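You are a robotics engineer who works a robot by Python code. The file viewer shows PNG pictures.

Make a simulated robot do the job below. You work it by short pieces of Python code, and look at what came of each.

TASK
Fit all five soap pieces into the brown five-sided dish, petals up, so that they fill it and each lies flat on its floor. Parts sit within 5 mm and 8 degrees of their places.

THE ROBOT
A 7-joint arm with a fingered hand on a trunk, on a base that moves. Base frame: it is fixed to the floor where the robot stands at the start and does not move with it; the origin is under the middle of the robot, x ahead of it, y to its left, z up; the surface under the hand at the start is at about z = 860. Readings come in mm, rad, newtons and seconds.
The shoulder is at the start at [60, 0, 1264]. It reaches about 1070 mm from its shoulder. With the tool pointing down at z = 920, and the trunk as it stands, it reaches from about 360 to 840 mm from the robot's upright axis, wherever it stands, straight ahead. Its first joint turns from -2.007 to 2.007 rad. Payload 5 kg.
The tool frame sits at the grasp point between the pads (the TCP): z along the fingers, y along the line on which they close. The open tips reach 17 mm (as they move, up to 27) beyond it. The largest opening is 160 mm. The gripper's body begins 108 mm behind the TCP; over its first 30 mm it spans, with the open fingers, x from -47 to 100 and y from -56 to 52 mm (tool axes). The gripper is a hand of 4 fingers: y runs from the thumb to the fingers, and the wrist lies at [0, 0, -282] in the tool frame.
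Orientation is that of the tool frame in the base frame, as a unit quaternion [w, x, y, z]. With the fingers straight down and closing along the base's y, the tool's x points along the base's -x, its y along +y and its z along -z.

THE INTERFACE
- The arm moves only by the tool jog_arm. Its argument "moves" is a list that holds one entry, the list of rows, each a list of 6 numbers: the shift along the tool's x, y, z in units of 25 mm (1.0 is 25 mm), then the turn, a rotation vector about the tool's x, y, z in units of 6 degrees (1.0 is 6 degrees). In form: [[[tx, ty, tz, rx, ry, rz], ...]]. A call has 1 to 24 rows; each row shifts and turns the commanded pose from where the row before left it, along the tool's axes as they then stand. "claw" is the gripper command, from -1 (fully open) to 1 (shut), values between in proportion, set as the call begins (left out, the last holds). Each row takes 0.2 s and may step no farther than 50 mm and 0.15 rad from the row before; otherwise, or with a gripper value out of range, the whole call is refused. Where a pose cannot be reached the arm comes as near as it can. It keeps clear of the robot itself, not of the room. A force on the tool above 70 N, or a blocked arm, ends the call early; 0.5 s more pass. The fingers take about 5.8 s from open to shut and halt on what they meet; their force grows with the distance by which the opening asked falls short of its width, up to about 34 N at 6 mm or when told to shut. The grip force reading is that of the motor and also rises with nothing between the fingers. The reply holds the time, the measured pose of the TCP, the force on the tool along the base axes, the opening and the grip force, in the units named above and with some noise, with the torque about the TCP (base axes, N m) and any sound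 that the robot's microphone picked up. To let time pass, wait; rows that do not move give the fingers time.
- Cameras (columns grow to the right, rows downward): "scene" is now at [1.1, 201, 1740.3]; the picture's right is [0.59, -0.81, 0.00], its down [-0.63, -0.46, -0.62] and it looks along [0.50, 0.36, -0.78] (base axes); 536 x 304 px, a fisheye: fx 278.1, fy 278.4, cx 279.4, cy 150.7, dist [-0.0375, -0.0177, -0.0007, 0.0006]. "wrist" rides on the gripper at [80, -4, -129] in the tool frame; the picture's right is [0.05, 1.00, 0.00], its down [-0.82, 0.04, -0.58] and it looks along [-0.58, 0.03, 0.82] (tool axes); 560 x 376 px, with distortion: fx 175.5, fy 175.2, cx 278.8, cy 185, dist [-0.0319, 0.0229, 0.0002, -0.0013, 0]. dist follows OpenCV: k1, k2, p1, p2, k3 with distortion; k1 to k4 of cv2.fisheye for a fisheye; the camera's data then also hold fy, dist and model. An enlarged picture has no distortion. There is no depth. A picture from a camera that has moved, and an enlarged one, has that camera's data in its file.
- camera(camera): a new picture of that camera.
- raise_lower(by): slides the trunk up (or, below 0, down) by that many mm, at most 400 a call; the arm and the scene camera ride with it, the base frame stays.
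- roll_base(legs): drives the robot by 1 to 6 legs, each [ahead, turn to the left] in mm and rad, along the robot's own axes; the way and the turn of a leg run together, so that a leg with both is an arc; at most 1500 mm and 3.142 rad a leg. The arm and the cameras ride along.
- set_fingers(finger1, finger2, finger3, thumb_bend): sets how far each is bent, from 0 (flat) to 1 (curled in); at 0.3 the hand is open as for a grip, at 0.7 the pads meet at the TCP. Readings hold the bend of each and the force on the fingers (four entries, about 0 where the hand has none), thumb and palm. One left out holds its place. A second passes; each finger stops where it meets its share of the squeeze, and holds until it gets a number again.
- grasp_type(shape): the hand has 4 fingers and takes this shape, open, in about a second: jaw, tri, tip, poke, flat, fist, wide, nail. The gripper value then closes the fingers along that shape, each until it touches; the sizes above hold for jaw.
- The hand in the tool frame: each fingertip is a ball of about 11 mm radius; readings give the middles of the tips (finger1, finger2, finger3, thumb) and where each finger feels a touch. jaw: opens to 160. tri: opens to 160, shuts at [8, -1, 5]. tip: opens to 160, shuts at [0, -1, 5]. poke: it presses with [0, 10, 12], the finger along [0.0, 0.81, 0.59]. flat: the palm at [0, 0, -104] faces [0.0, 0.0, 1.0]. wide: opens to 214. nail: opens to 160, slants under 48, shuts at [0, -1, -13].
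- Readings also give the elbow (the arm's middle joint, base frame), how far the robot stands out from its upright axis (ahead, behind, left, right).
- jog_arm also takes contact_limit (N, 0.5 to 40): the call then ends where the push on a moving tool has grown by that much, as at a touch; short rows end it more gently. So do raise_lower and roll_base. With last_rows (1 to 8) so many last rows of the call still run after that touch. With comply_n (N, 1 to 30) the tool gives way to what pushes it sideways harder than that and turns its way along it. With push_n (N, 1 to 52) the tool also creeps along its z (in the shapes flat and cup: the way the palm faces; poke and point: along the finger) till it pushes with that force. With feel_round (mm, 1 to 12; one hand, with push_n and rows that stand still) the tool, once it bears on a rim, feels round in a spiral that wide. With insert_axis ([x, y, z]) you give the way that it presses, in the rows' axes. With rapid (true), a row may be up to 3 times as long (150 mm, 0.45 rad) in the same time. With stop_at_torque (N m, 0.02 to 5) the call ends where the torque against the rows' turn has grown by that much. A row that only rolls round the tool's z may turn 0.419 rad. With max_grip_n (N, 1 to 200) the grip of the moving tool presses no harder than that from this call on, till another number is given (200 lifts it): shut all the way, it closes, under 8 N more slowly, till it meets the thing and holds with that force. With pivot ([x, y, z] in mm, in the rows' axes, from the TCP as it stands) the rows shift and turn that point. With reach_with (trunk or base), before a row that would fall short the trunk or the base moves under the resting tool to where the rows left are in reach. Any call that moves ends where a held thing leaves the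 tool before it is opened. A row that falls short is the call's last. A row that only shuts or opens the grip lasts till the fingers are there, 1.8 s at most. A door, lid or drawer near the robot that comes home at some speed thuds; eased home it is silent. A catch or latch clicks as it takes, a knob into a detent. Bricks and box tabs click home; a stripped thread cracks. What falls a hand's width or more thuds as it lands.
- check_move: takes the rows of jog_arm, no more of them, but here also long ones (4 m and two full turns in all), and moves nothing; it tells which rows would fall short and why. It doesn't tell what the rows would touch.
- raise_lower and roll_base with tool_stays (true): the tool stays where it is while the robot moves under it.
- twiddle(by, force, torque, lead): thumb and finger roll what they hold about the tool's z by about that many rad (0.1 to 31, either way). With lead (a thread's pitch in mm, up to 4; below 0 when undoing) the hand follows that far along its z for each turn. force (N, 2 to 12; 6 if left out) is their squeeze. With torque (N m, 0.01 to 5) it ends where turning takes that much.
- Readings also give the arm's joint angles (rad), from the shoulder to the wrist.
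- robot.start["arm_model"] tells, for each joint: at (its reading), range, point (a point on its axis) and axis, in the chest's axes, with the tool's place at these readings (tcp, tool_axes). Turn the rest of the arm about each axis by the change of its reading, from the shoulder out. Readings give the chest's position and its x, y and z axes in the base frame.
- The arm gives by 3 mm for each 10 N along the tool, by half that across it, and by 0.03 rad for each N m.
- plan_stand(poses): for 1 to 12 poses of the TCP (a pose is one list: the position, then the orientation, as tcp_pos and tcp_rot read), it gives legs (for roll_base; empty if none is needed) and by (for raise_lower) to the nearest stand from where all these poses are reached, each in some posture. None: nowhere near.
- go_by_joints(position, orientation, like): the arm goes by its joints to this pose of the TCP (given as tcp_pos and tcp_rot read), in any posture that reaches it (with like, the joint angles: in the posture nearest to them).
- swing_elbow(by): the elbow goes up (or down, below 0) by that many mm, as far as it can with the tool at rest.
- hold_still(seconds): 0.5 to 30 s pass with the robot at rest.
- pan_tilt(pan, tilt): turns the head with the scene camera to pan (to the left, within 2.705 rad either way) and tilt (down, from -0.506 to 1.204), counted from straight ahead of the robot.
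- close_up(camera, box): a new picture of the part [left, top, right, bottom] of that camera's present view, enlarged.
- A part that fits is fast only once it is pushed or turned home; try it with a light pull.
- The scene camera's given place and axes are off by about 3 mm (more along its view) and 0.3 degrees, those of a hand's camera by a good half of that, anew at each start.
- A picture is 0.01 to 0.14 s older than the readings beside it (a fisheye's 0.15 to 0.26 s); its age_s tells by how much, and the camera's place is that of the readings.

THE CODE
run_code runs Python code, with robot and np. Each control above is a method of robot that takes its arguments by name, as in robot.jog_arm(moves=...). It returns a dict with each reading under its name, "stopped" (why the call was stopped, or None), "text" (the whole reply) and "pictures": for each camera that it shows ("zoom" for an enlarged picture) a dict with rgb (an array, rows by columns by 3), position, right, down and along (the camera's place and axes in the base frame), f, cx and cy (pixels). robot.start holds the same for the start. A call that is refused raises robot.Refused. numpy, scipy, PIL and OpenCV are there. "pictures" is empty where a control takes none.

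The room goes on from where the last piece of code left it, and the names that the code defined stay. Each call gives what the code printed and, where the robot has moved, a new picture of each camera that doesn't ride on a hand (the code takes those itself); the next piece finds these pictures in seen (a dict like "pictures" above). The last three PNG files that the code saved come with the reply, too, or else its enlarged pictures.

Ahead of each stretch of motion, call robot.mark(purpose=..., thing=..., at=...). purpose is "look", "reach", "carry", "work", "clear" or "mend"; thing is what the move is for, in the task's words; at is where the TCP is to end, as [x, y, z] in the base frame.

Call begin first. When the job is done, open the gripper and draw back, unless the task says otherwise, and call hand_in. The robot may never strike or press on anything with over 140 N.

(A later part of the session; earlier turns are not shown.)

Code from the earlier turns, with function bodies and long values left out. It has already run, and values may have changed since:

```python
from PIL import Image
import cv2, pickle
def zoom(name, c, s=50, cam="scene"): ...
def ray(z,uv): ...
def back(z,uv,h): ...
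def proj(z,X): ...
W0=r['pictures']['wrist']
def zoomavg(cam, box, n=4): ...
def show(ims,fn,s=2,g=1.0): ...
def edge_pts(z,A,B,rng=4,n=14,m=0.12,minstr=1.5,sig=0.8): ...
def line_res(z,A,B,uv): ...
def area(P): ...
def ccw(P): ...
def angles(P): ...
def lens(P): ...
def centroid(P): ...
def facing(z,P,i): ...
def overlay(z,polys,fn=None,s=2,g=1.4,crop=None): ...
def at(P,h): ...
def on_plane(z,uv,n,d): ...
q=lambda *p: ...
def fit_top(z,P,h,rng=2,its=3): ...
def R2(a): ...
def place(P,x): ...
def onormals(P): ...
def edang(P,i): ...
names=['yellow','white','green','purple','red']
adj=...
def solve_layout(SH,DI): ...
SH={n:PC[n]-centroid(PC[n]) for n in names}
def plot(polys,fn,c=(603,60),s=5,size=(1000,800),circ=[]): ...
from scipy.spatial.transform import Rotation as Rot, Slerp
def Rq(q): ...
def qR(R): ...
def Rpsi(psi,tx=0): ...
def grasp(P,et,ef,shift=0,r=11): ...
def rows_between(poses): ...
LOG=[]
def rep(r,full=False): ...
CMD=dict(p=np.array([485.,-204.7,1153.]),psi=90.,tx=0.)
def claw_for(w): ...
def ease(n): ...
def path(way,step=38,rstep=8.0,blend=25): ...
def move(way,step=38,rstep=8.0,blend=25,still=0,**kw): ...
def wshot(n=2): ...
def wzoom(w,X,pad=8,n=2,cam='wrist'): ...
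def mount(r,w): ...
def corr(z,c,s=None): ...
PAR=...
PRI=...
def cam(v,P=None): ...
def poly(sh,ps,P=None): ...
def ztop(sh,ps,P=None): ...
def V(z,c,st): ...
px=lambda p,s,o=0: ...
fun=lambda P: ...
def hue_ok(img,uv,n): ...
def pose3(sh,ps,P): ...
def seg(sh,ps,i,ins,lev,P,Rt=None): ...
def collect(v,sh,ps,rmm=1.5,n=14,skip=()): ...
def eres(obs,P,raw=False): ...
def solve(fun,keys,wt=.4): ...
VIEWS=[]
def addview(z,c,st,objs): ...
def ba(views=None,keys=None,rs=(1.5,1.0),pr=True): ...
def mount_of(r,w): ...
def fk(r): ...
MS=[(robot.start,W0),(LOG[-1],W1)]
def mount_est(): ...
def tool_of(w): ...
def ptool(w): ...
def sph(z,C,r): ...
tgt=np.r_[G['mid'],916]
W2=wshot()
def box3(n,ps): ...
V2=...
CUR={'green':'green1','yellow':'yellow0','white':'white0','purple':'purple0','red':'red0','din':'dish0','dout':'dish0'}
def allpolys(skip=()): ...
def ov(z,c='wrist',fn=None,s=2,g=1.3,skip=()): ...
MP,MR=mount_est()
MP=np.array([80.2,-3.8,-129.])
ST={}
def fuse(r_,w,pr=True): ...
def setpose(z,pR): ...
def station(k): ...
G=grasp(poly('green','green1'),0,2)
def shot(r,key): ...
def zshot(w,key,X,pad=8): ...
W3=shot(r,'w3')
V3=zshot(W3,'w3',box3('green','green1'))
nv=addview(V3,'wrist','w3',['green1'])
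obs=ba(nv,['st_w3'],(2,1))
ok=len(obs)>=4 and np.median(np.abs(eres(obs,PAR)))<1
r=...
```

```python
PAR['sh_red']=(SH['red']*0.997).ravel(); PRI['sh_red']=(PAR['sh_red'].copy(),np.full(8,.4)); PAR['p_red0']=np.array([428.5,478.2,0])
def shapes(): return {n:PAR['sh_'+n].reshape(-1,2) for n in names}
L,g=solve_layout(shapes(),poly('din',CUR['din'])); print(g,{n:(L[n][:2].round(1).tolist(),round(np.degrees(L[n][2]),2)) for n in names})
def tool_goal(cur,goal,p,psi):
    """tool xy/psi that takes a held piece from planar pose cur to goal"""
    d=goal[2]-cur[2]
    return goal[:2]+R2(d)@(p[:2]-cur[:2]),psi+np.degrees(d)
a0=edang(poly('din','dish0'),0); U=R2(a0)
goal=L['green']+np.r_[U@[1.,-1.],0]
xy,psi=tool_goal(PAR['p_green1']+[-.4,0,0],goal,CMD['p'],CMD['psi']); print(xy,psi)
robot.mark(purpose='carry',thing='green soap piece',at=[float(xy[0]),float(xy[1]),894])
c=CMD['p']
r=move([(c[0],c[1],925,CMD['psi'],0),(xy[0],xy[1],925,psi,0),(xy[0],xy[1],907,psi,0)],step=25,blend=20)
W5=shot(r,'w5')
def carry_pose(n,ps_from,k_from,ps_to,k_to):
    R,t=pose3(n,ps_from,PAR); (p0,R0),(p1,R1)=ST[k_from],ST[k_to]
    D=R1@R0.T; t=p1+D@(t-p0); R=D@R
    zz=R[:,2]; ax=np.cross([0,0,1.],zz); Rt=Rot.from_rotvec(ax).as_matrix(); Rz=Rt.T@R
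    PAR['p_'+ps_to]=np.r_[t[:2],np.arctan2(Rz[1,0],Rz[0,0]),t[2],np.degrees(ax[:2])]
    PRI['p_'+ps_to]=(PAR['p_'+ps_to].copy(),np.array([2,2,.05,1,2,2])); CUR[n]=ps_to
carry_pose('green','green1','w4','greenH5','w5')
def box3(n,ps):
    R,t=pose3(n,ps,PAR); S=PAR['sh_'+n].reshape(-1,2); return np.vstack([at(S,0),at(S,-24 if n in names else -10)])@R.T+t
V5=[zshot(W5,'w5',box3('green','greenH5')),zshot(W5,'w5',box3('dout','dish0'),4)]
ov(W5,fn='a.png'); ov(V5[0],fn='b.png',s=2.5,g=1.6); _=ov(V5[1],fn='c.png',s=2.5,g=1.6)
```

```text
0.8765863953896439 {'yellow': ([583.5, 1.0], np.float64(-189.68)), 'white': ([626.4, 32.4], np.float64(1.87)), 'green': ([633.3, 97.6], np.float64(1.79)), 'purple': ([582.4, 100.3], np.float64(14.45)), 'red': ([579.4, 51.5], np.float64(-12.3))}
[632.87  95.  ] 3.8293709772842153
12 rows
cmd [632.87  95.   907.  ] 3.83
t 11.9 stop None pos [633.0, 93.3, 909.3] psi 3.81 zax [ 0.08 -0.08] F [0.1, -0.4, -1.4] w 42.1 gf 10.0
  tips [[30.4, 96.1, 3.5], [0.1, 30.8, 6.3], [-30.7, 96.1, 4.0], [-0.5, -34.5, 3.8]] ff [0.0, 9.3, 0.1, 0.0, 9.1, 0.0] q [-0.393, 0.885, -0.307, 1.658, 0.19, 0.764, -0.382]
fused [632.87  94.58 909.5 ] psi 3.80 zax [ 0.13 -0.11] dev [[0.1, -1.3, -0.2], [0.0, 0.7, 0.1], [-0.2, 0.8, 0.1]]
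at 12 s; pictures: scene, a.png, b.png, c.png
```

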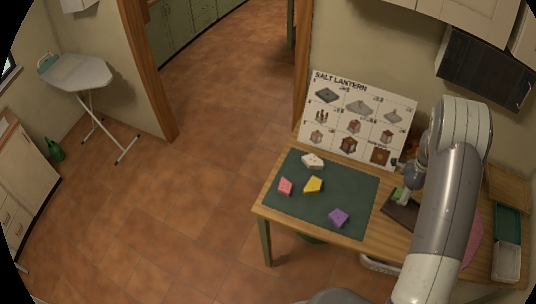

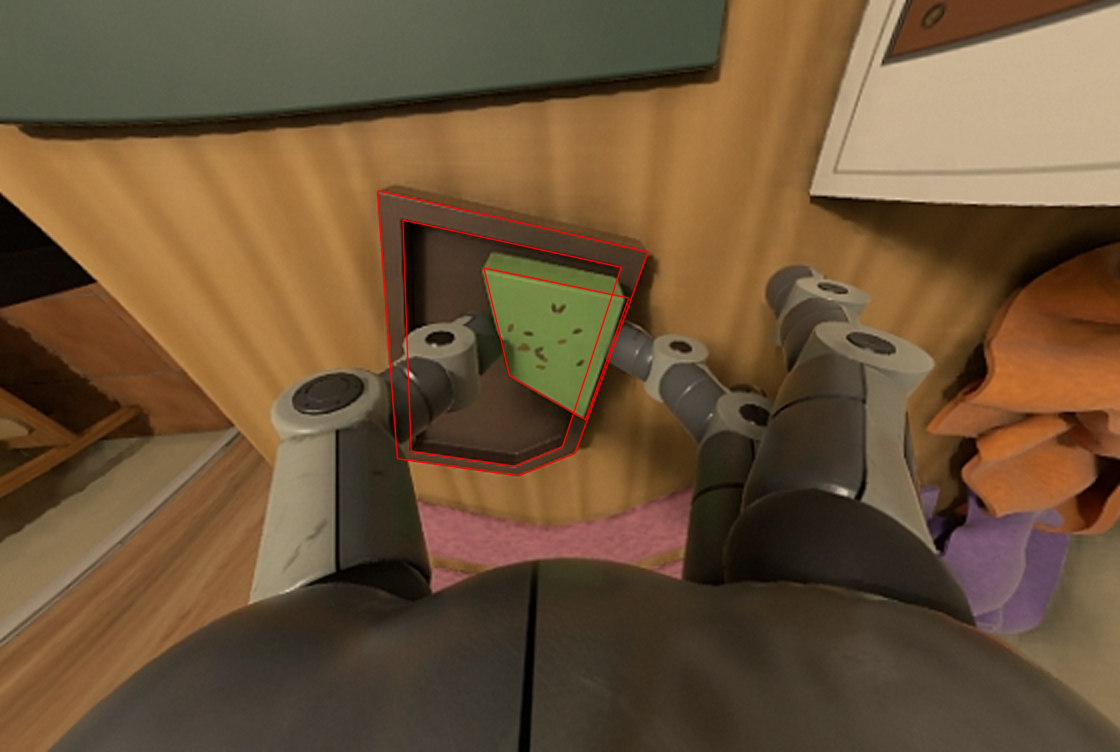

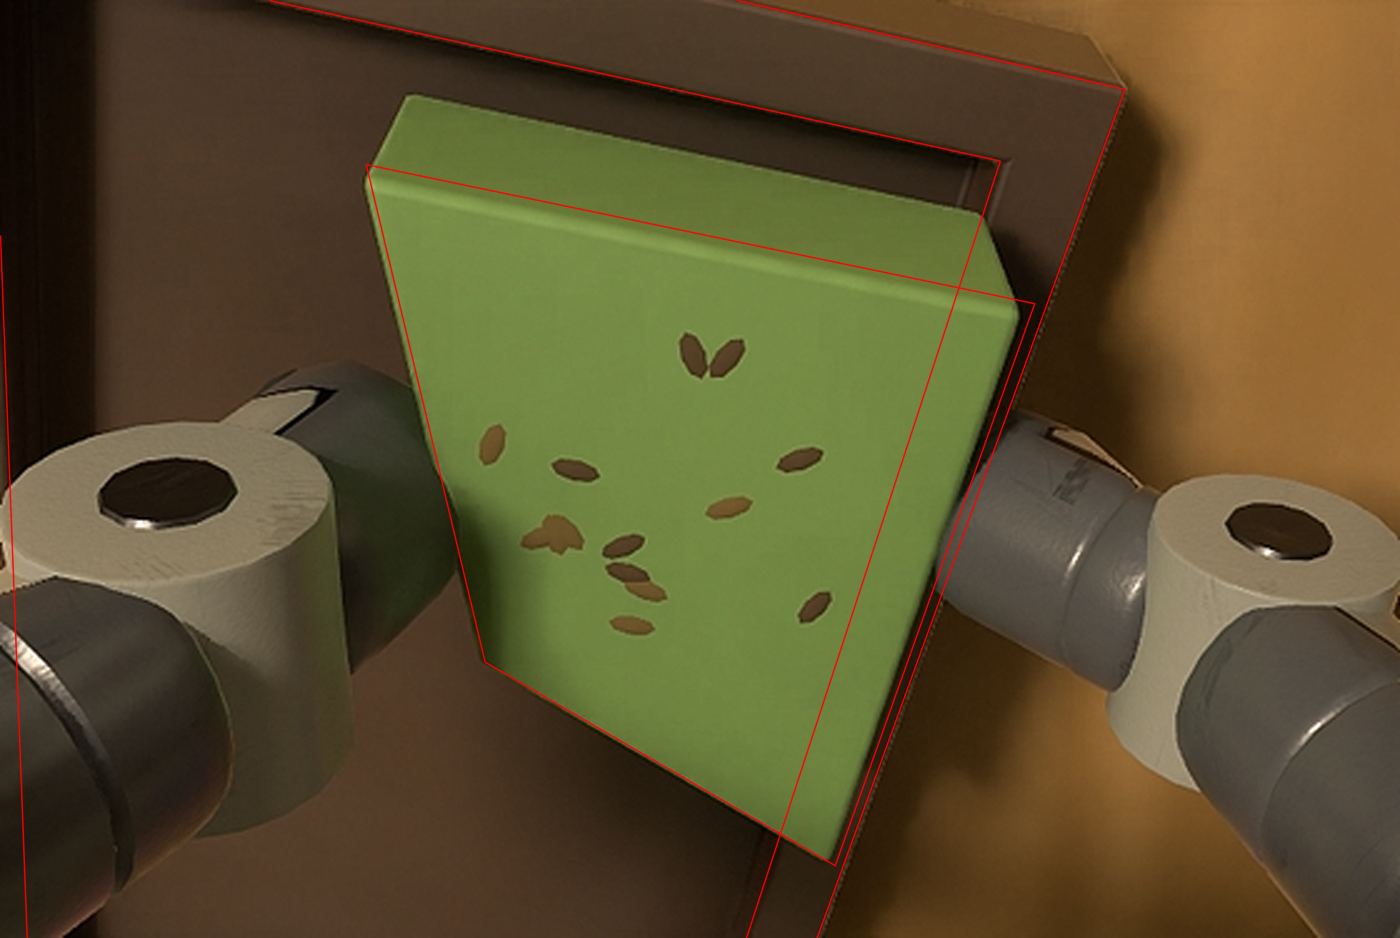

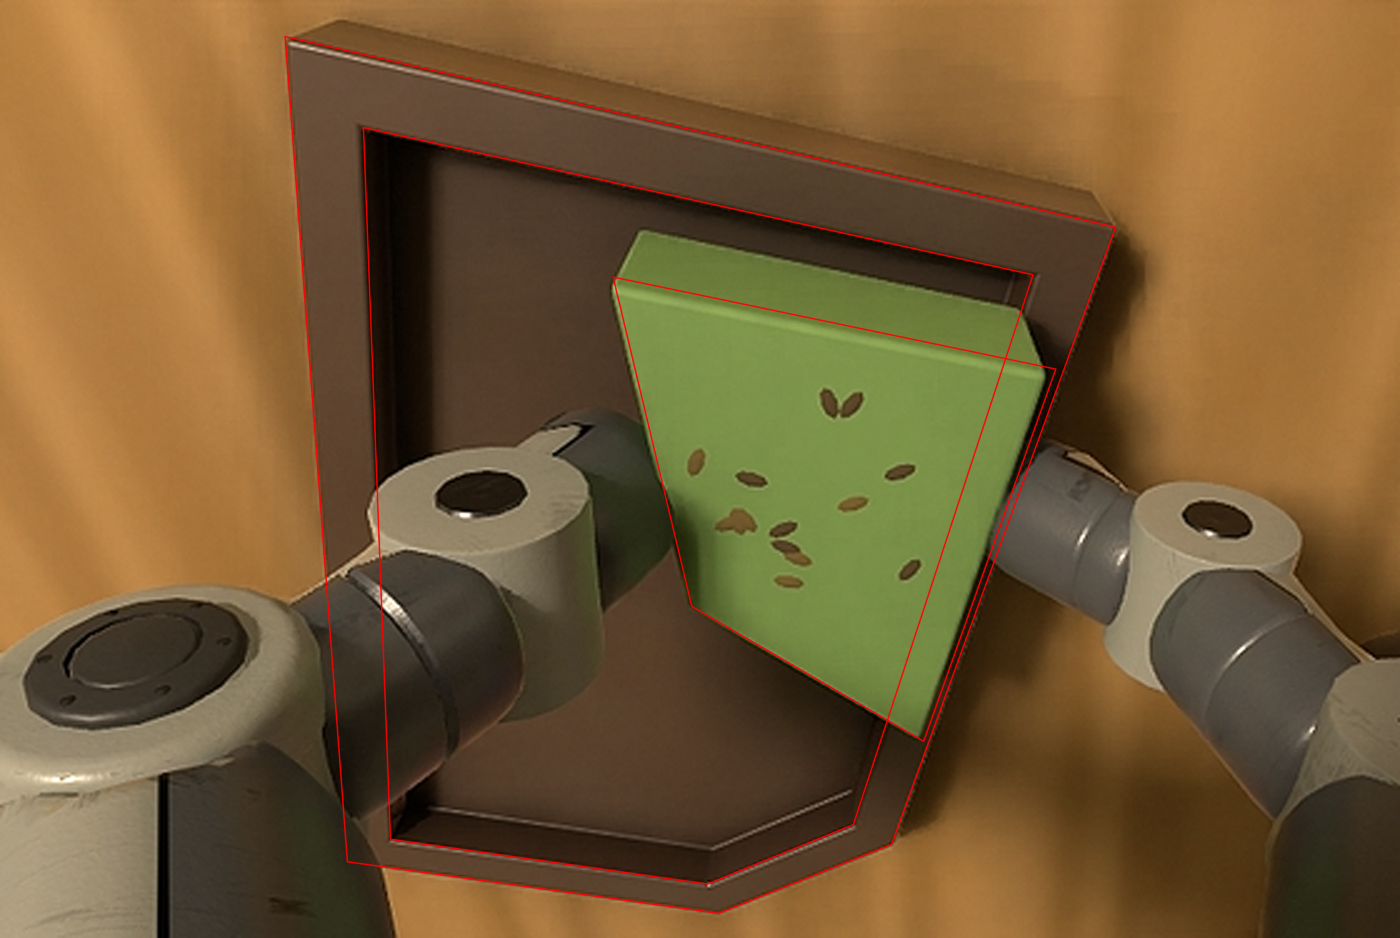

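```python
HM=np.zeros((752,1120),np.uint8)
for P_ in ([(240,600),(245,400),(300,368),(370,360),(380,325),(445,306),(490,312),(497,365),(482,398),(418,442),(434,580)],
 [(622,318),(650,315),(700,330),(738,345),(750,385),(790,385),(830,300),(880,280),(975,300),(1010,380),(970,520),(980,620),(685,580),(695,440),(648,388),(618,358)],
 [(40,752),(245,600),(430,575),(540,553),(690,575),(970,615),(1120,710),(1120,752)]): cv2.fillPoly(HM,[np.array(P_,np.int32)],1)
KW={k:W0[k] for k in('f','fy','cx','cy','dist','model')}; KW.update(position=np.zeros(3),right=np.array([1.,0,0]),down=np.array([0,1.,0]),along=np.array([0,0,1.]))
collect0=collect
def hidden(z,X,n,ps):
    R,t=pose3(n,ps,PAR); S=PAR['sh_'+n].reshape(-1,2); N=np.vstack([at(onormals(S),0),[0,0,1],[0,0,-1]]); d=np.r_[(onormals(S)*S).sum(1),0,PAR['h'][0]]+.5
    Xl=(X-t)@R; C=(z['position']-t)@R; D=C-Xl; D/=np.linalg.norm(D,axis=1)[:,None]
    Q=Xl[:,None]+D[:,None]*np.arange(1.5,90,.5)[None,:,None]
    return ((Q@N.T-d).max(2)<0).any(1)
def collect(v,sh,ps,rmm=1.5,n=16,skip=()):
    out=[]; z=cam(v)
    for o in collect0(v,sh,ps,rmm,n if sh in names else 24,skip):
        k=np.ones(len(o['uv']),bool)
        if v['cam']=='wrist' and v['st']!='w0':
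            q=np.clip(np.round(proj(KW,o['nrm'])*2+.5).astype(int),0,[1119,751]); k&=HM[q[:,1],q[:,0]]==0
        A,B,_=seg(sh,ps,o['i'],o['ins'],o['lev'],PAR); X=back(z,o['uv'],(A[2]+B[2])/2)
        for m,pm in v.get('cur',{}).items():
            if m!=sh and m in names: k&=~hidden(z,X,m,pm)
        if k.sum()>=2: o['uv']=o['uv'][k];o['nrm']=o['nrm'][k]; out.append(o)
    return out
def V(z,c,st): station(st); return dict(z=z,cam=c,st=st,cur=dict(CUR))
w=wshot(); ptool(w)
V5b=[zshot(W5,'w5',box3('green','greenH5')),zshot(W5,'w5',box3('dout','dish0'),4)]
for a,b in zip(V5,V5b): print(np.abs(a['rgb']-b['rgb']).mean())
nv=sum([addview(z,'wrist','w5',['greenH5','dish0']) for z in V5b],[])
obs=ba(nv,['st_w5','p_greenH5'],(2,1))
def showobs(obs,v,fn,s=2.5,g=1.6):
    z=cam(v); os_=[o for o in obs if o['v'] is v]
    a=overlay(z,[(np.array(seg(o['sh'],o['ps'],o['i'],o['ins'],o['lev'],PAR)[:2]),(255,0,0)) for o in os_],None,s,g)
    for o in os_:
        for u in o['uv']: cv2.circle(a,tuple(np.round((u+.5)*s-.5).astype(int)),2,(0,255,255),-1)
    if fn: Image.fromarray(a).save(fn)
    return a
obs=ba(rs=(1.,.8)); showobs(obs,nv[-1][0],'a.png');
```

```text
tool(cam) [632.66  95.37 909.6 ] psi 3.82 zax [ 0.19 -0.12] err vs cmd [-0.22  0.36  2.6 ]
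1.9799786
0.7465571
edges 28 med res 0.35 t 0
st_w5 [ 0.02 -0.06  0.12 -0.   -0.05  0.07] +- [0.22 0.2  0.14 0.05 0.06 0.07]
p_greenH5 [632.26  96.14   1.87 908.61  -0.3    0.12] +- [0.13 0.2  0.17 0.26 0.32 0.66]
edges 178 med res 0.32 t 10
scene [ 2.94 -0.57  1.01 -0.31  0.22  0.06] +- [1.47 1.37 1.89 0.07 0.09 0.08]
wrist [ 1.05  0.32  0.22 -0.04 -0.01 -0.11] +- [0.76 0.72 0.95 0.05 0.07 0.09]
ztop [890.69] +- [0.94]
zrim [877.33] +- [0.95]
h [23.46] +- [0.13]
depth [9.87] +- [0.12]
sh_yellow [12.52 54.75 44.59 40.78 69.33] [137.14  93.06 117.1  102.63  90.06]
p_yellow0 [490.48 397.48  -0.11] +- [1.62 1.59 1.95]
sh_white [54.37 24.46 55.1  45.22 51.04] [126.63  86.95 132.83 115.78  77.83]
p_white0 [582.29 455.11  -0.06] +- [1.65 1.61 1.94]
sh_green [49.95 44.98 66.62 56.67] [ 71.49 133.85  64.8   89.87]
p_green0 [541.75 311.96  -0.22] +- [1.35 1.33 1.77]
sh_purple [60.9  56.36 49.78 38.8 ] [ 89.92  75.97  85.42 108.68]
p_purple0 [432.04 257.61  -0.04] +- [1.7  1.68 2.36]
sh_red [44.87 44.13 50.07 56.32] [103.98  77.21 116.2   62.6 ]
p_red0 [428.46 477.42  -0.13] +- [1.07 1.02 0.43]
p_green1 [544.31 245.54   1.85] +- [1.31 1.3  1.77]
sh_din [151.11  70.59  38.97 124.57  99.  ] [ 89.97  90.03 137.06 132.85  90.09]
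sh_dout [170.28  84.34  46.67 138.72 118.6 ] [ 89.99  90.11 137.1  132.8   90.  ]
p_dish0 [602.66  54.13  -0.06] +- [1.08 1.06 0.61]
st_s0 [ 0.01 -0.   -0.08 -0.    0.   -0.01] +- [0.28 0.28 0.27 0.03 0.03 0.03]
st_w1 [ 0.01  0.22 -0.17  0.03  0.02 -0.05] +- [0.29 0.27 0.24 0.05 0.06 0.05]
st_w0 [ 0.08  0.1  -0.13 -0.04 -0.   -0.05] +- [0.39 0.38 0.36 0.06 0.06 0.05]
st_s1 [ 0.02 -0.    0.08 -0.    0.    0.01] +- [0.29 0.29 0.27 0.03 0.03 0.03]
st_w2 [-0.19 -0.15  0.5  -0.02  0.   -0.  ] +- [0.25 0.25 0.22 0.05 0.05 0.05]
st_w3 [ 0.22 -0.19 -0.24  0.03  0.03  0.01] +- [0.26 0.27 0.3  0.07 0.07 0.08]
p_greenH5 [632.6   96.44   1.87 909.24  -0.4    0.12] +- [1.25 1.25 1.77 0.9  0.35 0.79]
st_w5 [-0.06  0.03  0.04 -0.   -0.05  0.07] +- [0.32 0.3  0.29 0.06 0.07 0.07]
at 12 s; pictures: a.png
```

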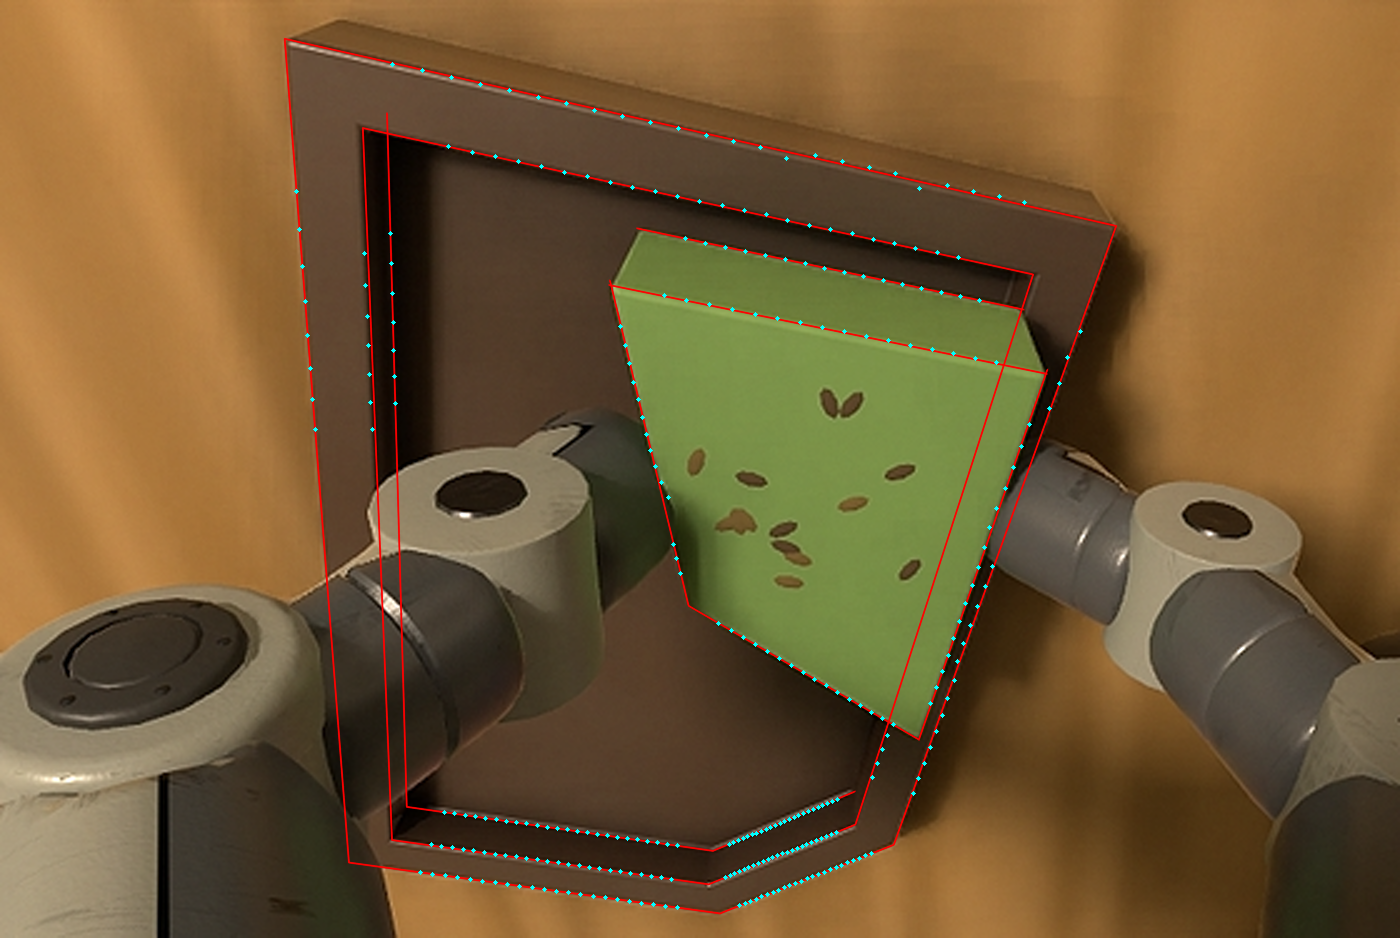

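```python
def outline(n,lev=-1):
    R,t=pose3(n,CUR[n],PAR); return at(PAR['sh_'+n].reshape(-1,2),lev*PAR['h'][0])@R.T+t
def gaps(n,lev=-1):
    Q=outline(n,lev); D=poly('din',CUR['din']); nd=onormals(D); s=''
    for w in range(5):
        g=np.sort(-(Q[:,:2]-D[w])@nd[w])[:2]; gi=-(Q[:,:2]-D[w])@nd[w]
        if g[0]<6: s+=' wall%d %s'%(w,{i:round(float(x),2) for i,x in enumerate(gi) if x<8})
    for a,i,b,j in adj+[(b,j,a,i) for a,i,b,j in adj]:
        if b==n and 'D' in CUR[a]:
            A=outline(a,0)[:,:2]; jj=[j,(j+1)%len(Q)]; s+=' %s %s'%(a,dict(zip(jj,np.round((Q[jj,:2]-A[i])@onormals(A)[i],2).tolist())))
    print(n,'gaps',s,'| bottom over floor',(Q[:,2]-PAR['zrim'][0]+PAR['depth'][0]).round(1))
gaps('green')
def snug(n,walls,g):
    """pose with the piece's edges parallel to the first wall, at gap g from the two walls"""
    D=poly('din',CUR['din']); nd=onormals(D); S=PAR['sh_'+n].reshape(-1,2)
    ns=onormals(place(S,L[n])); ds=[];ws=[]
    for w in walls:
        e=np.argmax(ns@nd[w]); ds.append(np.arcsin(ns[e,0]*nd[w,1]-ns[e,1]*nd[w,0])); ws.append(lens(S)[e]**2)
    th=L[n][2]+np.average(ds,weights=ws); Q=S@R2(th).T
    c=np.linalg.solve(nd[list(walls)],[nd[w]@D[w]-(Q@nd[w]).max()-gg for w,gg in zip(walls,np.broadcast_to(g,2))])
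    return np.r_[c,th]
def delta(n,goal,key):
    cur=PAR['p_'+CUR[n]][:3].copy(); cur[:2]+=centroid(outline(n,-.8)[:,:2])-centroid(outline(n,0)[:,:2])
    goal=goal.copy(); goal[2]=cur[2]+(goal[2]-cur[2]+np.pi)%(2*np.pi)-np.pi
    xy,dp=tool_goal(cur,goal,ST[key][0],0); return xy-ST[key][0][:2],dp
d,dp=delta('green',snug('green',(3,4),.5),'w5'); print(d,dp)
c=CMD['p'].copy();ps=CMD['psi']
r=move([(c[0],c[1],c[2]-11,ps+dp,0),(c[0]+d[0],c[1]+d[1],c[2]-14.5,ps+dp,0)],step=2.5,blend=1.5,contact_limit=3,still=1)
def look_held(n,key,prev,extra=()):
    global obs
    w=shot(LOG[-1],key); ps=n+'H'+key[1:]; carry_pose(n,CUR[n],prev,ps,key)
    zs=[zshot(w,key,box3(n,ps),14),zshot(w,key,box3('dout',CUR['dout']),6)]
    ind=[CUR[m] for m in names if 'D' in CUR[m]]
    nv=sum([addview(z,'wrist',key,[ps,CUR['din']]+ind) for z in zs],[])
    obs=ba(nv,['st_'+key,'p_'+ps]+list(extra),(2.5,1.2,.8)); gaps(n)
    return nv
nv=look_held('green','w6','w5'); _=showobs(obs,nv[-1][0],'a.png')
```

```text
green gaps  wall3 {2: 2.03, 3: 1.99} wall4 {0: 2.77, 3: 2.58} | bottom over floor [18.2 18.5 18.6 18.1]
[1.64 1.92] -0.05929979895424539
10 rows
STOPPED time: 14.0
tcp_pos: [631.9, 94.7, 897.1]
tcp_rot: [0.002, 0.683, 0.73, 0.001]
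contact_force: [-1.5, -0.3, 0.3]
moment: [0.01, -0.06, -0.01]
gripper_width: 42.2
grip_force: 10.1
shape: tip
bend: [0.26, 0.6, 0.26, 0.59]
finger forces: [0.1, 11.2, 0.0, 0.0, 9.6, 0.0]
fingertips: [[30.4, 96.1, 3.5], [0.1, 30.8, 6.3], [-30.7, 96.1, 4.0], [-0.5, -34.5, 3.8]]
touch: [-, [0.6, 24.1, 7.9], -, [1.8, -24.4, 4.9]]
joint angles: [-0.387, 0.906, -0.297, 1.658, 0.204, 0.737, -0.377]
elbow: [366.7, 115.5, 1474.0]
joints allow a turn about the tool's z of: [4.189, -3.316]
trunk travel left (down, up): [-873.0, 117.0]
robot x, y, heading: [2.3, 2.3, -0.004]
stands out: [744.0, 302.0, 345.0, 345.0]
chest position: [-0.6, 0.5, 1263.6]
chest axes: [[1.0, 0.0, -0.0001], [0.0, 1.0, -0.0001], [0.0001, 0.0001, 1.0]]
head pan, tilt: [0.628, 0.902]
stopped in row 8: the force on the tool changed by as much as was asked; the commanded pose now lies on the row's line, as far along as the tool got
t 14.0 stop stopped in row 8: the force on the tool changed by as much as was asked; the commanded pose now lies on the row's line, as far along as the tool got pos [631.9, 94.7, 897.1] psi 3.81 zax [ 0.25 -0.07] F [-1.5, -0.3, 0.3] w 42.2 gf 10.1
  tips [[30.4, 96.1, 3.5], [0.1, 30.8, 6.3], [-30.7, 96.1, 4.0], [-0.5, -34.5, 3.8]] ff [0.1, 11.2, 0.0, 0.0, 9.6, 0.0] q [-0.387, 0.906, -0.297, 1.658, 0.204, 0.737, -0.377]
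fused [631.47  95.26 896.73] psi 3.74 zax [ 0.26 -0.08] dev [[0.4, -0.6, 0.4], [-0.1, 0.2, 0.0], [-0.4, 0.5, -0.5]]
edges 29 med res 0.42 t 1
st_w6 [ 0.47  0.17 -0.63 -0.11  0.02  0.05] +- [0.22 0.2  0.15 0.05 0.06 0.07]
p_greenH6 [631.85  97.24   1.87 897.23  -0.53  -0.04] +- [0.13 0.2  0.17 0.26 0.32 0.68]
green gaps  wall3 {2: 2.78, 3: 2.74} wall4 {0: 2.09, 3: 1.9} | bottom over floor [6.  6.5 6.7 6.1]
at 14 s; pictures: scene, a.png
```

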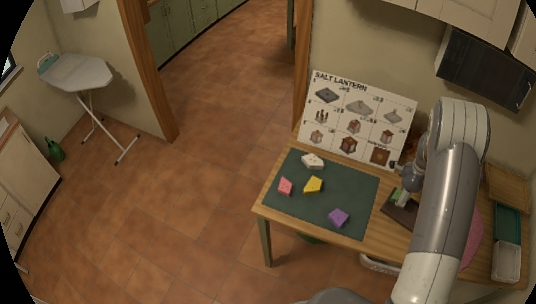

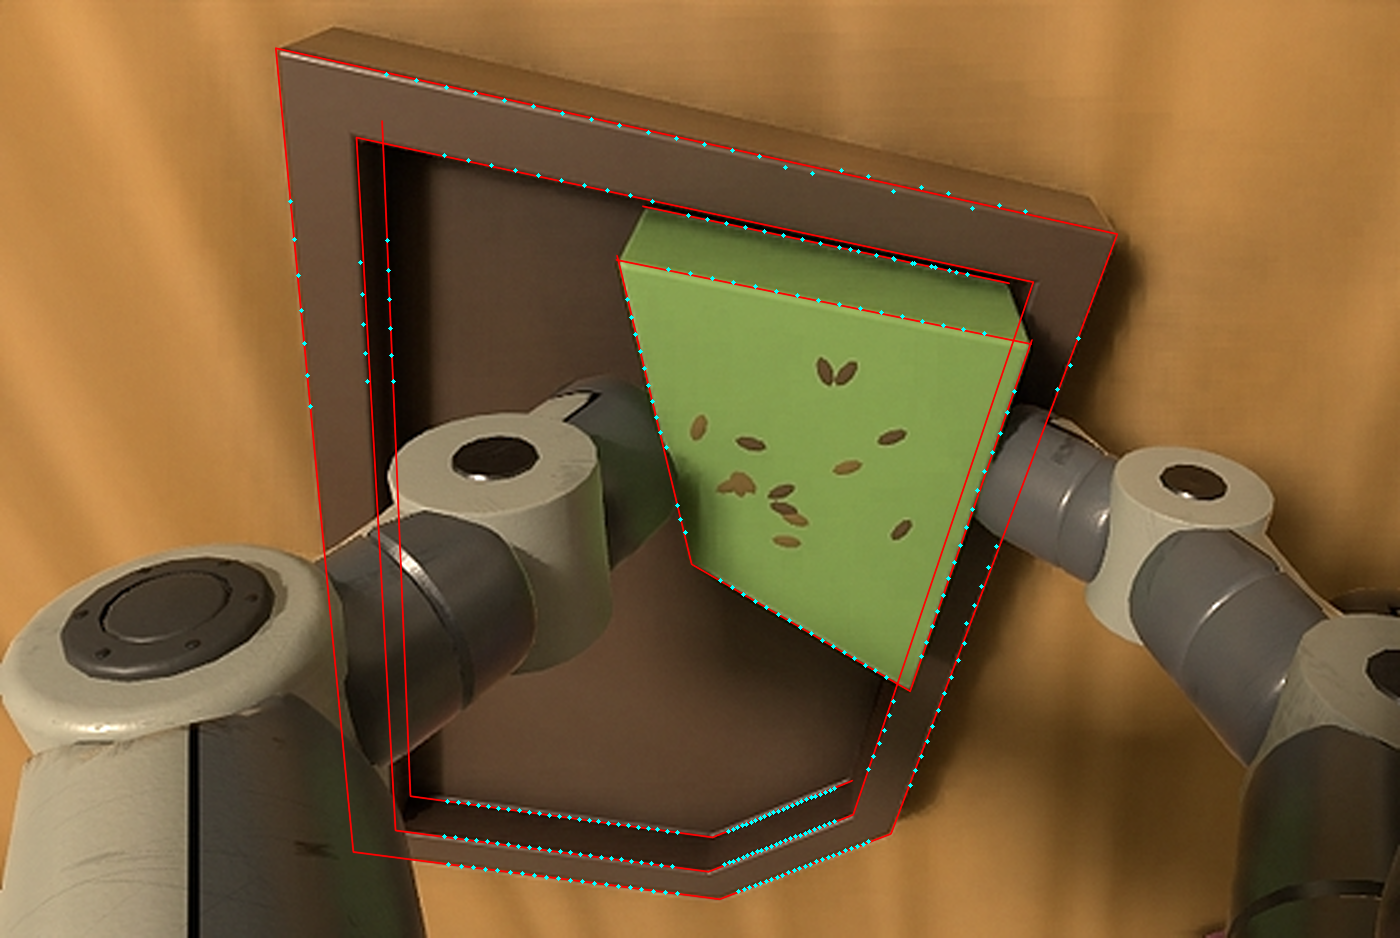

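```python
print([r_.get('touch') for r_ in LOG[-3:]])
d,dp=delta('green',snug('green',(3,4),.5),'w6'); print(d,dp)
CMD['p']=ST['w6'][0].copy()
c=CMD['p'].copy();ps=CMD['psi']
r=move([(c[0]+d[0]-.8,c[1]+d[1],c[2]+.6,ps,0)],step=1.5,still=1)
nv=look_held('green','w7','w6'); _=showobs(obs,nv[0][0],'a.png')
```

```text
[[None, [1.2, 22.7, 5.6], None, [2.3, -23.9, 3.9]], [None, [1.1, 23.1, 5.7], None, [2.9, -23.5, 4.0]], [None, [0.6, 24.1, 7.9], None, [1.8, -24.4, 4.9]]]
[2.34 1.17] -0.05999791855316784
3 rows
cmd [633.01  96.43 897.33] 3.83
t 14.6 stop None pos [634.5, 94.5, 897.0] psi 3.81 zax [ 0.25 -0.23] F [-1.5, -0.5, 0.9] w 42.2 gf 9.7
  tips [[30.4, 96.1, 3.5], [0.1, 30.8, 6.3], [-30.7, 96.1, 4.0], [-0.5, -34.5, 3.8]] ff [0.1, 11.0, 0.1, 0.0, 9.6, 0.0] q [-0.387, 0.909, -0.298, 1.649, 0.201, 0.744, -0.377]
fused [634.06  95.14 897.2 ] psi 3.71 zax [ 0.22 -0.16] dev [[0.4, -0.6, -0.2], [-0.3, 0.8, 0.2], [-0.1, -0.2, 0.0]]
edges 29 med res 0.41 t 1
st_w7 [ 0.02 -0.25 -0.67 -0.03 -0.02  0.01] +- [0.21 0.2  0.15 0.05 0.06 0.07]
p_greenH7 [633.8   97.56   1.88 897.34  -0.57   0.04] +- [0.12 0.2  0.17 0.26 0.32 0.68]
green gaps  wall3 {2: 0.89, 3: 0.86} wall4 {0: 1.6, 3: 1.41} | bottom over floor [6.2 6.6 6.8 6.2]
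at 15 s; pictures: scene, a.png
```

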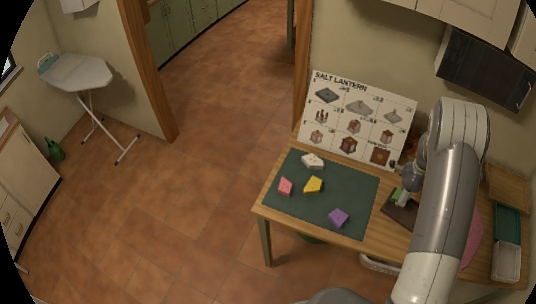

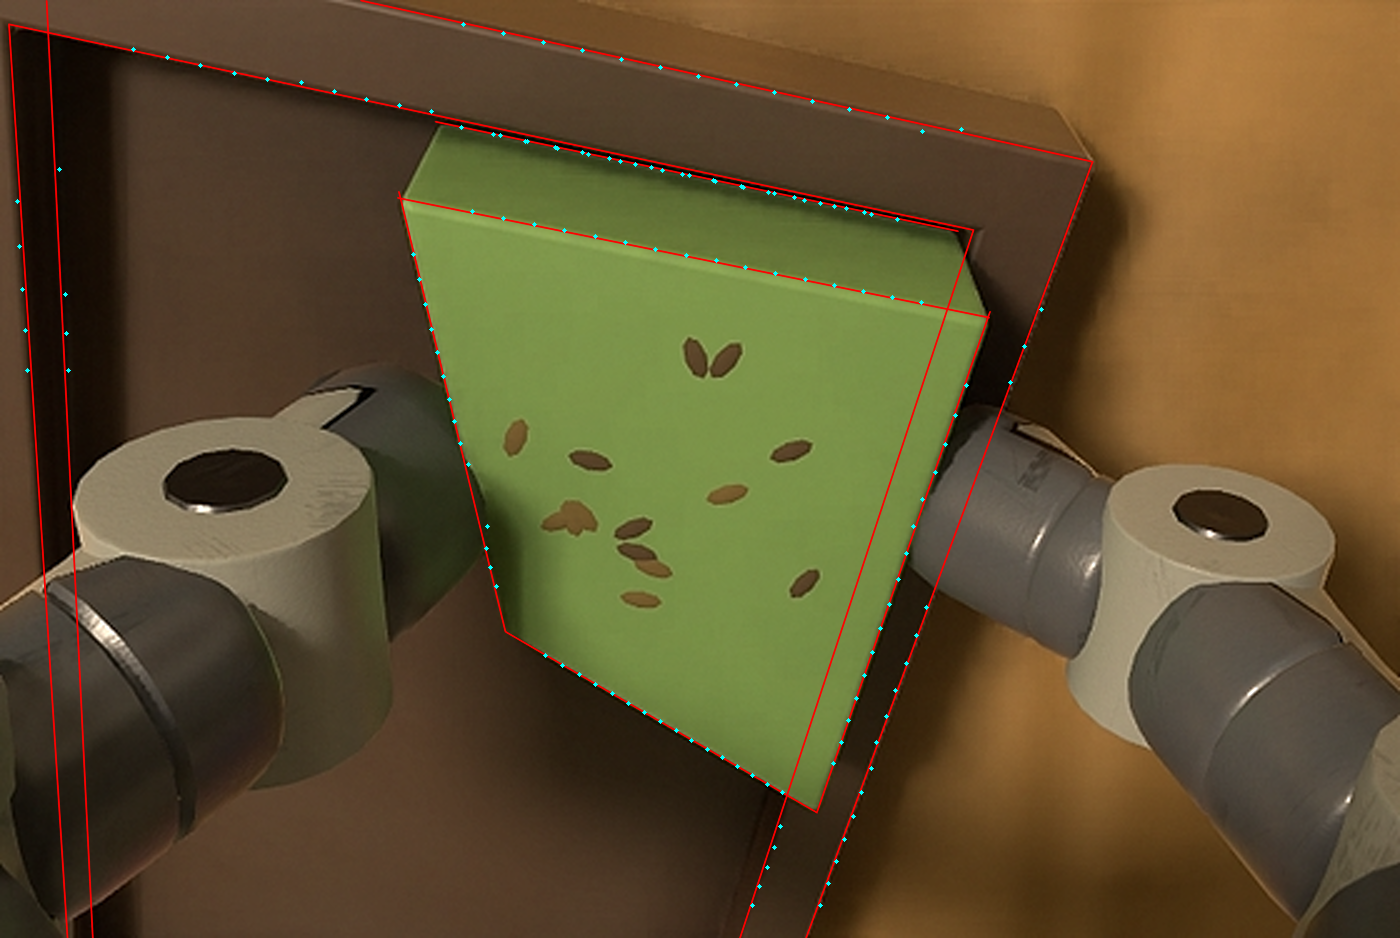

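```python
CMD['p']=ST['w7'][0].copy(); c=CMD['p'].copy()
r=move([(c[0],c[1]+.9,c[2]+1.0,ps,0)],step=1.5,still=1)
nv=look_held('green','w8','w7')
robot.mark(purpose='clear',thing='green soap piece',at=[float(c[0]),float(c[1]),935])
r=rep(robot.jog_arm(moves=[[[0.]*6]],claw=claw_for(56)))
def look_placed(n,key,tag='D',extra=()):
    global obs
    w=shot(LOG[-1],key); ps=n+tag; PAR['p_'+ps]=PAR['p_'+CUR[n]][:3].copy(); CUR[n]=ps
    zs=[zshot(w,key,box3(n,ps),14),zshot(w,key,box3('dout',CUR['dout']),6)]
    ind=[CUR[m] for m in names if 'D' in CUR[m]]
    nv=sum([addview(z,'wrist',key,[CUR['din']]+ind) for z in zs],[])
    obs=ba(nv,['st_'+key,'p_'+ps]+list(extra),(2.5,1.2,.8)); gaps(n)
    return nv
nv=look_placed('green','w9'); _=showobs(obs,nv[0][0],'a.png')
```

```text
2 rows
cmd [634.06  96.04 898.2 ] 3.83
t 15.2 stop None pos [634.8, 96.2, 898.6] psi 3.81 zax [ 0.25 -0.23] F [0.3, -0.7, -0.5] w 42.1 gf 9.8
  tips [[30.4, 96.1, 3.5], [0.1, 30.8, 6.3], [-30.7, 96.1, 4.0], [-0.5, -34.5, 3.8]] ff [0.0, 9.3, 0.0, 0.0, 9.1, 0.0] q [-0.389, 0.908, -0.298, 1.649, 0.199, 0.747, -0.375]
fused [633.95  96.55 898.37] psi 3.75 zax [ 0.18 -0.16] dev [[0.9, -0.3, 0.2], [-0.7, 0.6, -0.4], [-0.1, -0.3, 0.2]]
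edges 29 med res 0.52 t 1
st_w8 [ 0.13 -0.24 -0.47 -0.02 -0.01  0.03] +- [0.21 0.19 0.14 0.05 0.06 0.06]
p_greenH8 [633.92  98.5    2.09 897.75  -1.09   0.05] +- [0.13 0.21 0.19 0.28 0.37 0.7 ]
green gaps  wall3 {2: 0.7, 3: 0.91} wall4 {0: 1.0, 3: 0.6} | bottom over floor [6.3 7.2 7.6 6.4]
t 16.7 stop None pos [634.8, 96.3, 898.8] psi 3.81 zax [ 0.25 -0.07] F [0.2, 0.8, 0.2] w 54.8 gf 0.0
  tips [[30.1, 123.5, -14.6], [0.3, 38.9, 7.3], [-30.4, 120.7, -11.8], [0.0, -39.7, 3.2]] ff [0.0, 0.0, 0.1, 0.0, 0.0, 0.1] q [-0.389, 0.906, -0.298, 1.649, 0.199, 0.747, -0.375]
fused [634.19  96.7  898.92] psi 3.75 zax [ 0.21 -0.08] dev [[0.6, -0.4, -0.1], [-0.3, 0.7, 0.2], [-0.4, -0.4, -0.0]]
edges 27 med res 0.43 t 1
st_w9 [-0.32 -0.43 -0.08 -0.08 -0.03  0.03] +- [0.21 0.19 0.14 0.05 0.06 0.06]
p_greenD [633.27  98.68   1.8 ] +- [0.08 0.13 0.13]
green gaps  wall3 {2: 1.58, 3: 1.46} wall4 {0: 0.26, 3: 0.15} | bottom over floor [-0. -0. -0. -0.]
at 17 s; pictures: scene, a.png
```

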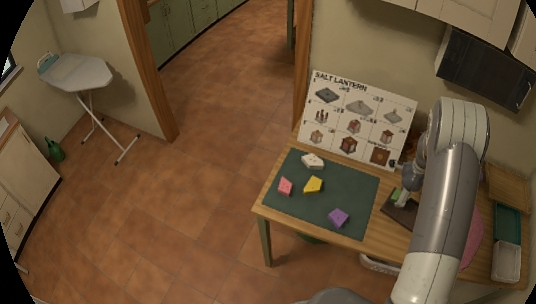

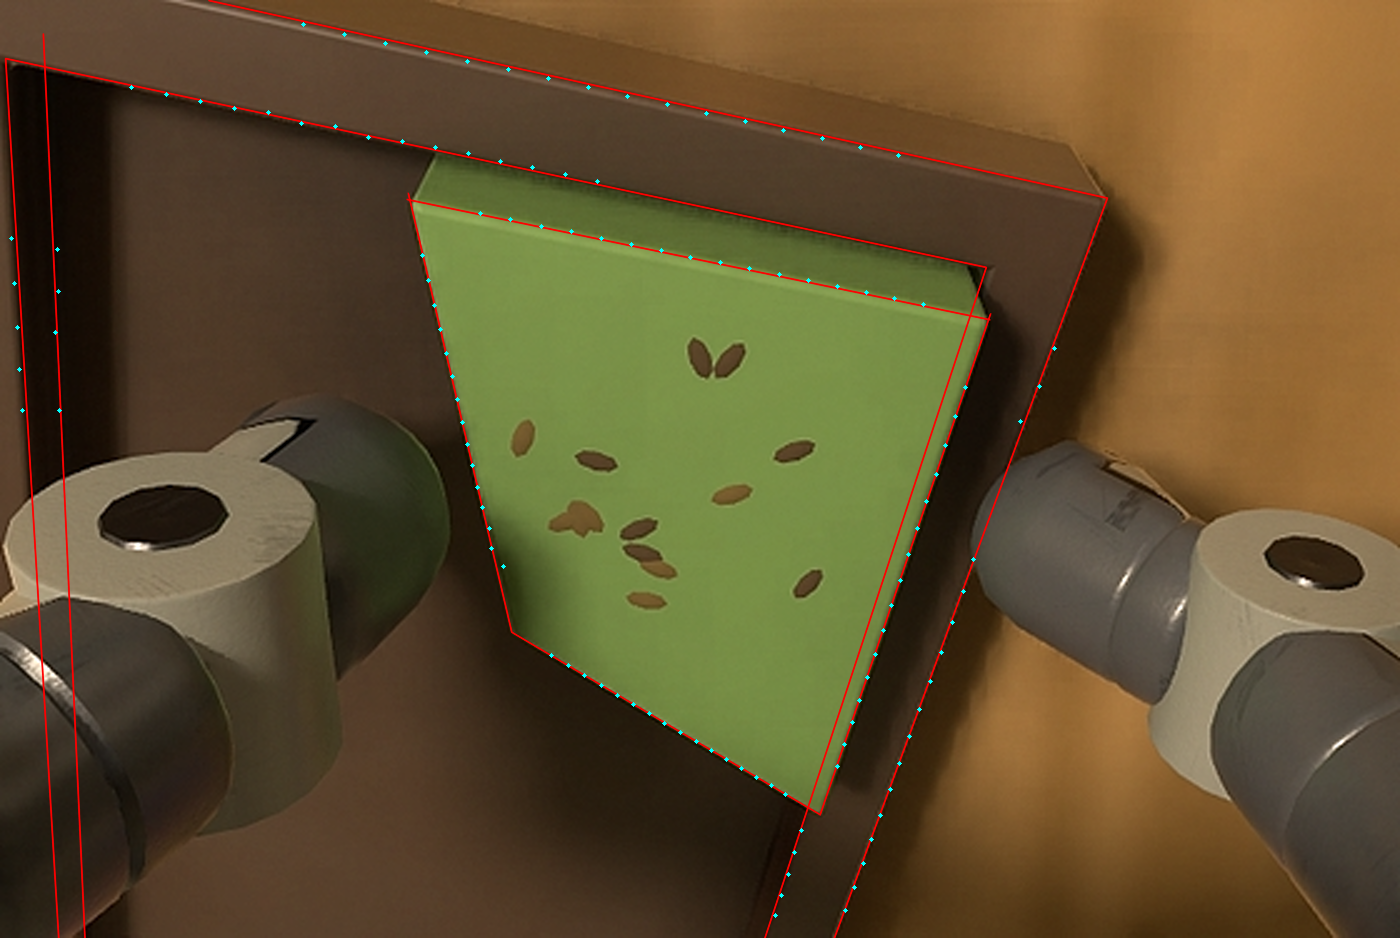

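```python
print([r_.get('touch') for r_ in LOG[-4:]])
G=grasp(poly('white','white0'),2,4,-1); print(G)
robot.mark(purpose='reach',thing='white soap piece',at=[float(G['mid'][0]),float(G['mid'][1]),893])
CMD['p']=ST['w9'][0]-[0,0,.7]; c=CMD['p'].copy()
way=[(c[0],c[1],935,ps,0),(585,280,960,90,0),(G['mid'][0],G['mid'][1],926,G['psi'],0)]
S=path(way,40,8.4,20); print(robot.check_move(moves=[rows_between([(s[:3],Rpsi(s[3],s[4])) for s in S])[:24]])['text'])
r=move(way,40,8.4,20,claw=claw_for(68))
def look_pick(n,key,others=()):
    global obs
    w=shot(LOG[-1],key); nv=[]
    for m in (n,)+tuple(others): nv+=addview(zshot(w,key,box3(m,CUR[m]),10),'wrist',key,[CUR[m]])
    ov(w,fn='a.png')
    return w,nv
w,nv=look_pick('white','w10',['yellow','red'])
show([ov(x[0]['z'],s=1) for x in nv],'b.png',1)
```

```text
[[None, [0.6, 24.1, 7.9], None, [1.8, -24.4, 4.9]], [None, [0.9, 23.4, 8.1], None, [2.1, -24.0, 4.4]], [None, [1.1, 22.7, 6.3], None, [1.8, -23.7, 3.7]], None]
{'mid': array([581.07, 457.73]), 'psi': np.float64(166.07408451855093), 'w': np.float64(50.608981107874655), 'ends': [(np.float64(28.7), np.float64(26.4)), (np.float64(41.2), np.float64(9.9))], 'half': np.float64(6.800878613820618), 'd': array([-0.97,  0.24])}
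every row is in reach
fingertips at the last pose, as now bent (base frame): [[454.0, 458.0, 940.0], [543.0, 467.0, 919.0], [471.0, 516.0, 938.0], [620.0, 448.0, 922.0]]
23 rows
cmd [581.07 457.73 926.  ] 166.07
t 21.9 stop None pos [581.9, 457.8, 927.1] psi 165.94 zax [0.09 0.07] F [0.3, 0.6, -0.6] w 67.2 gf 0.1
  tips [[30.0, 123.3, -14.8], [0.3, 43.9, 6.8], [-30.0, 125.0, -15.0], [-0.5, -46.3, 4.1]] ff [0.0, 0.0, 0.1, 0.0, 0.1, 0.0] q [-0.555, 1.086, 0.302, 1.164, -0.63, 1.1, -2.293]
fused [580.5  457.45 926.83] psi 165.97 zax [ 0.04 -0.02] dev [[1.4, 0.3, 0.3], [-0.9, 0.3, -0.6], [-0.7, -0.8, 0.4]]
at 22 s; pictures: scene, a.png, b.png
```

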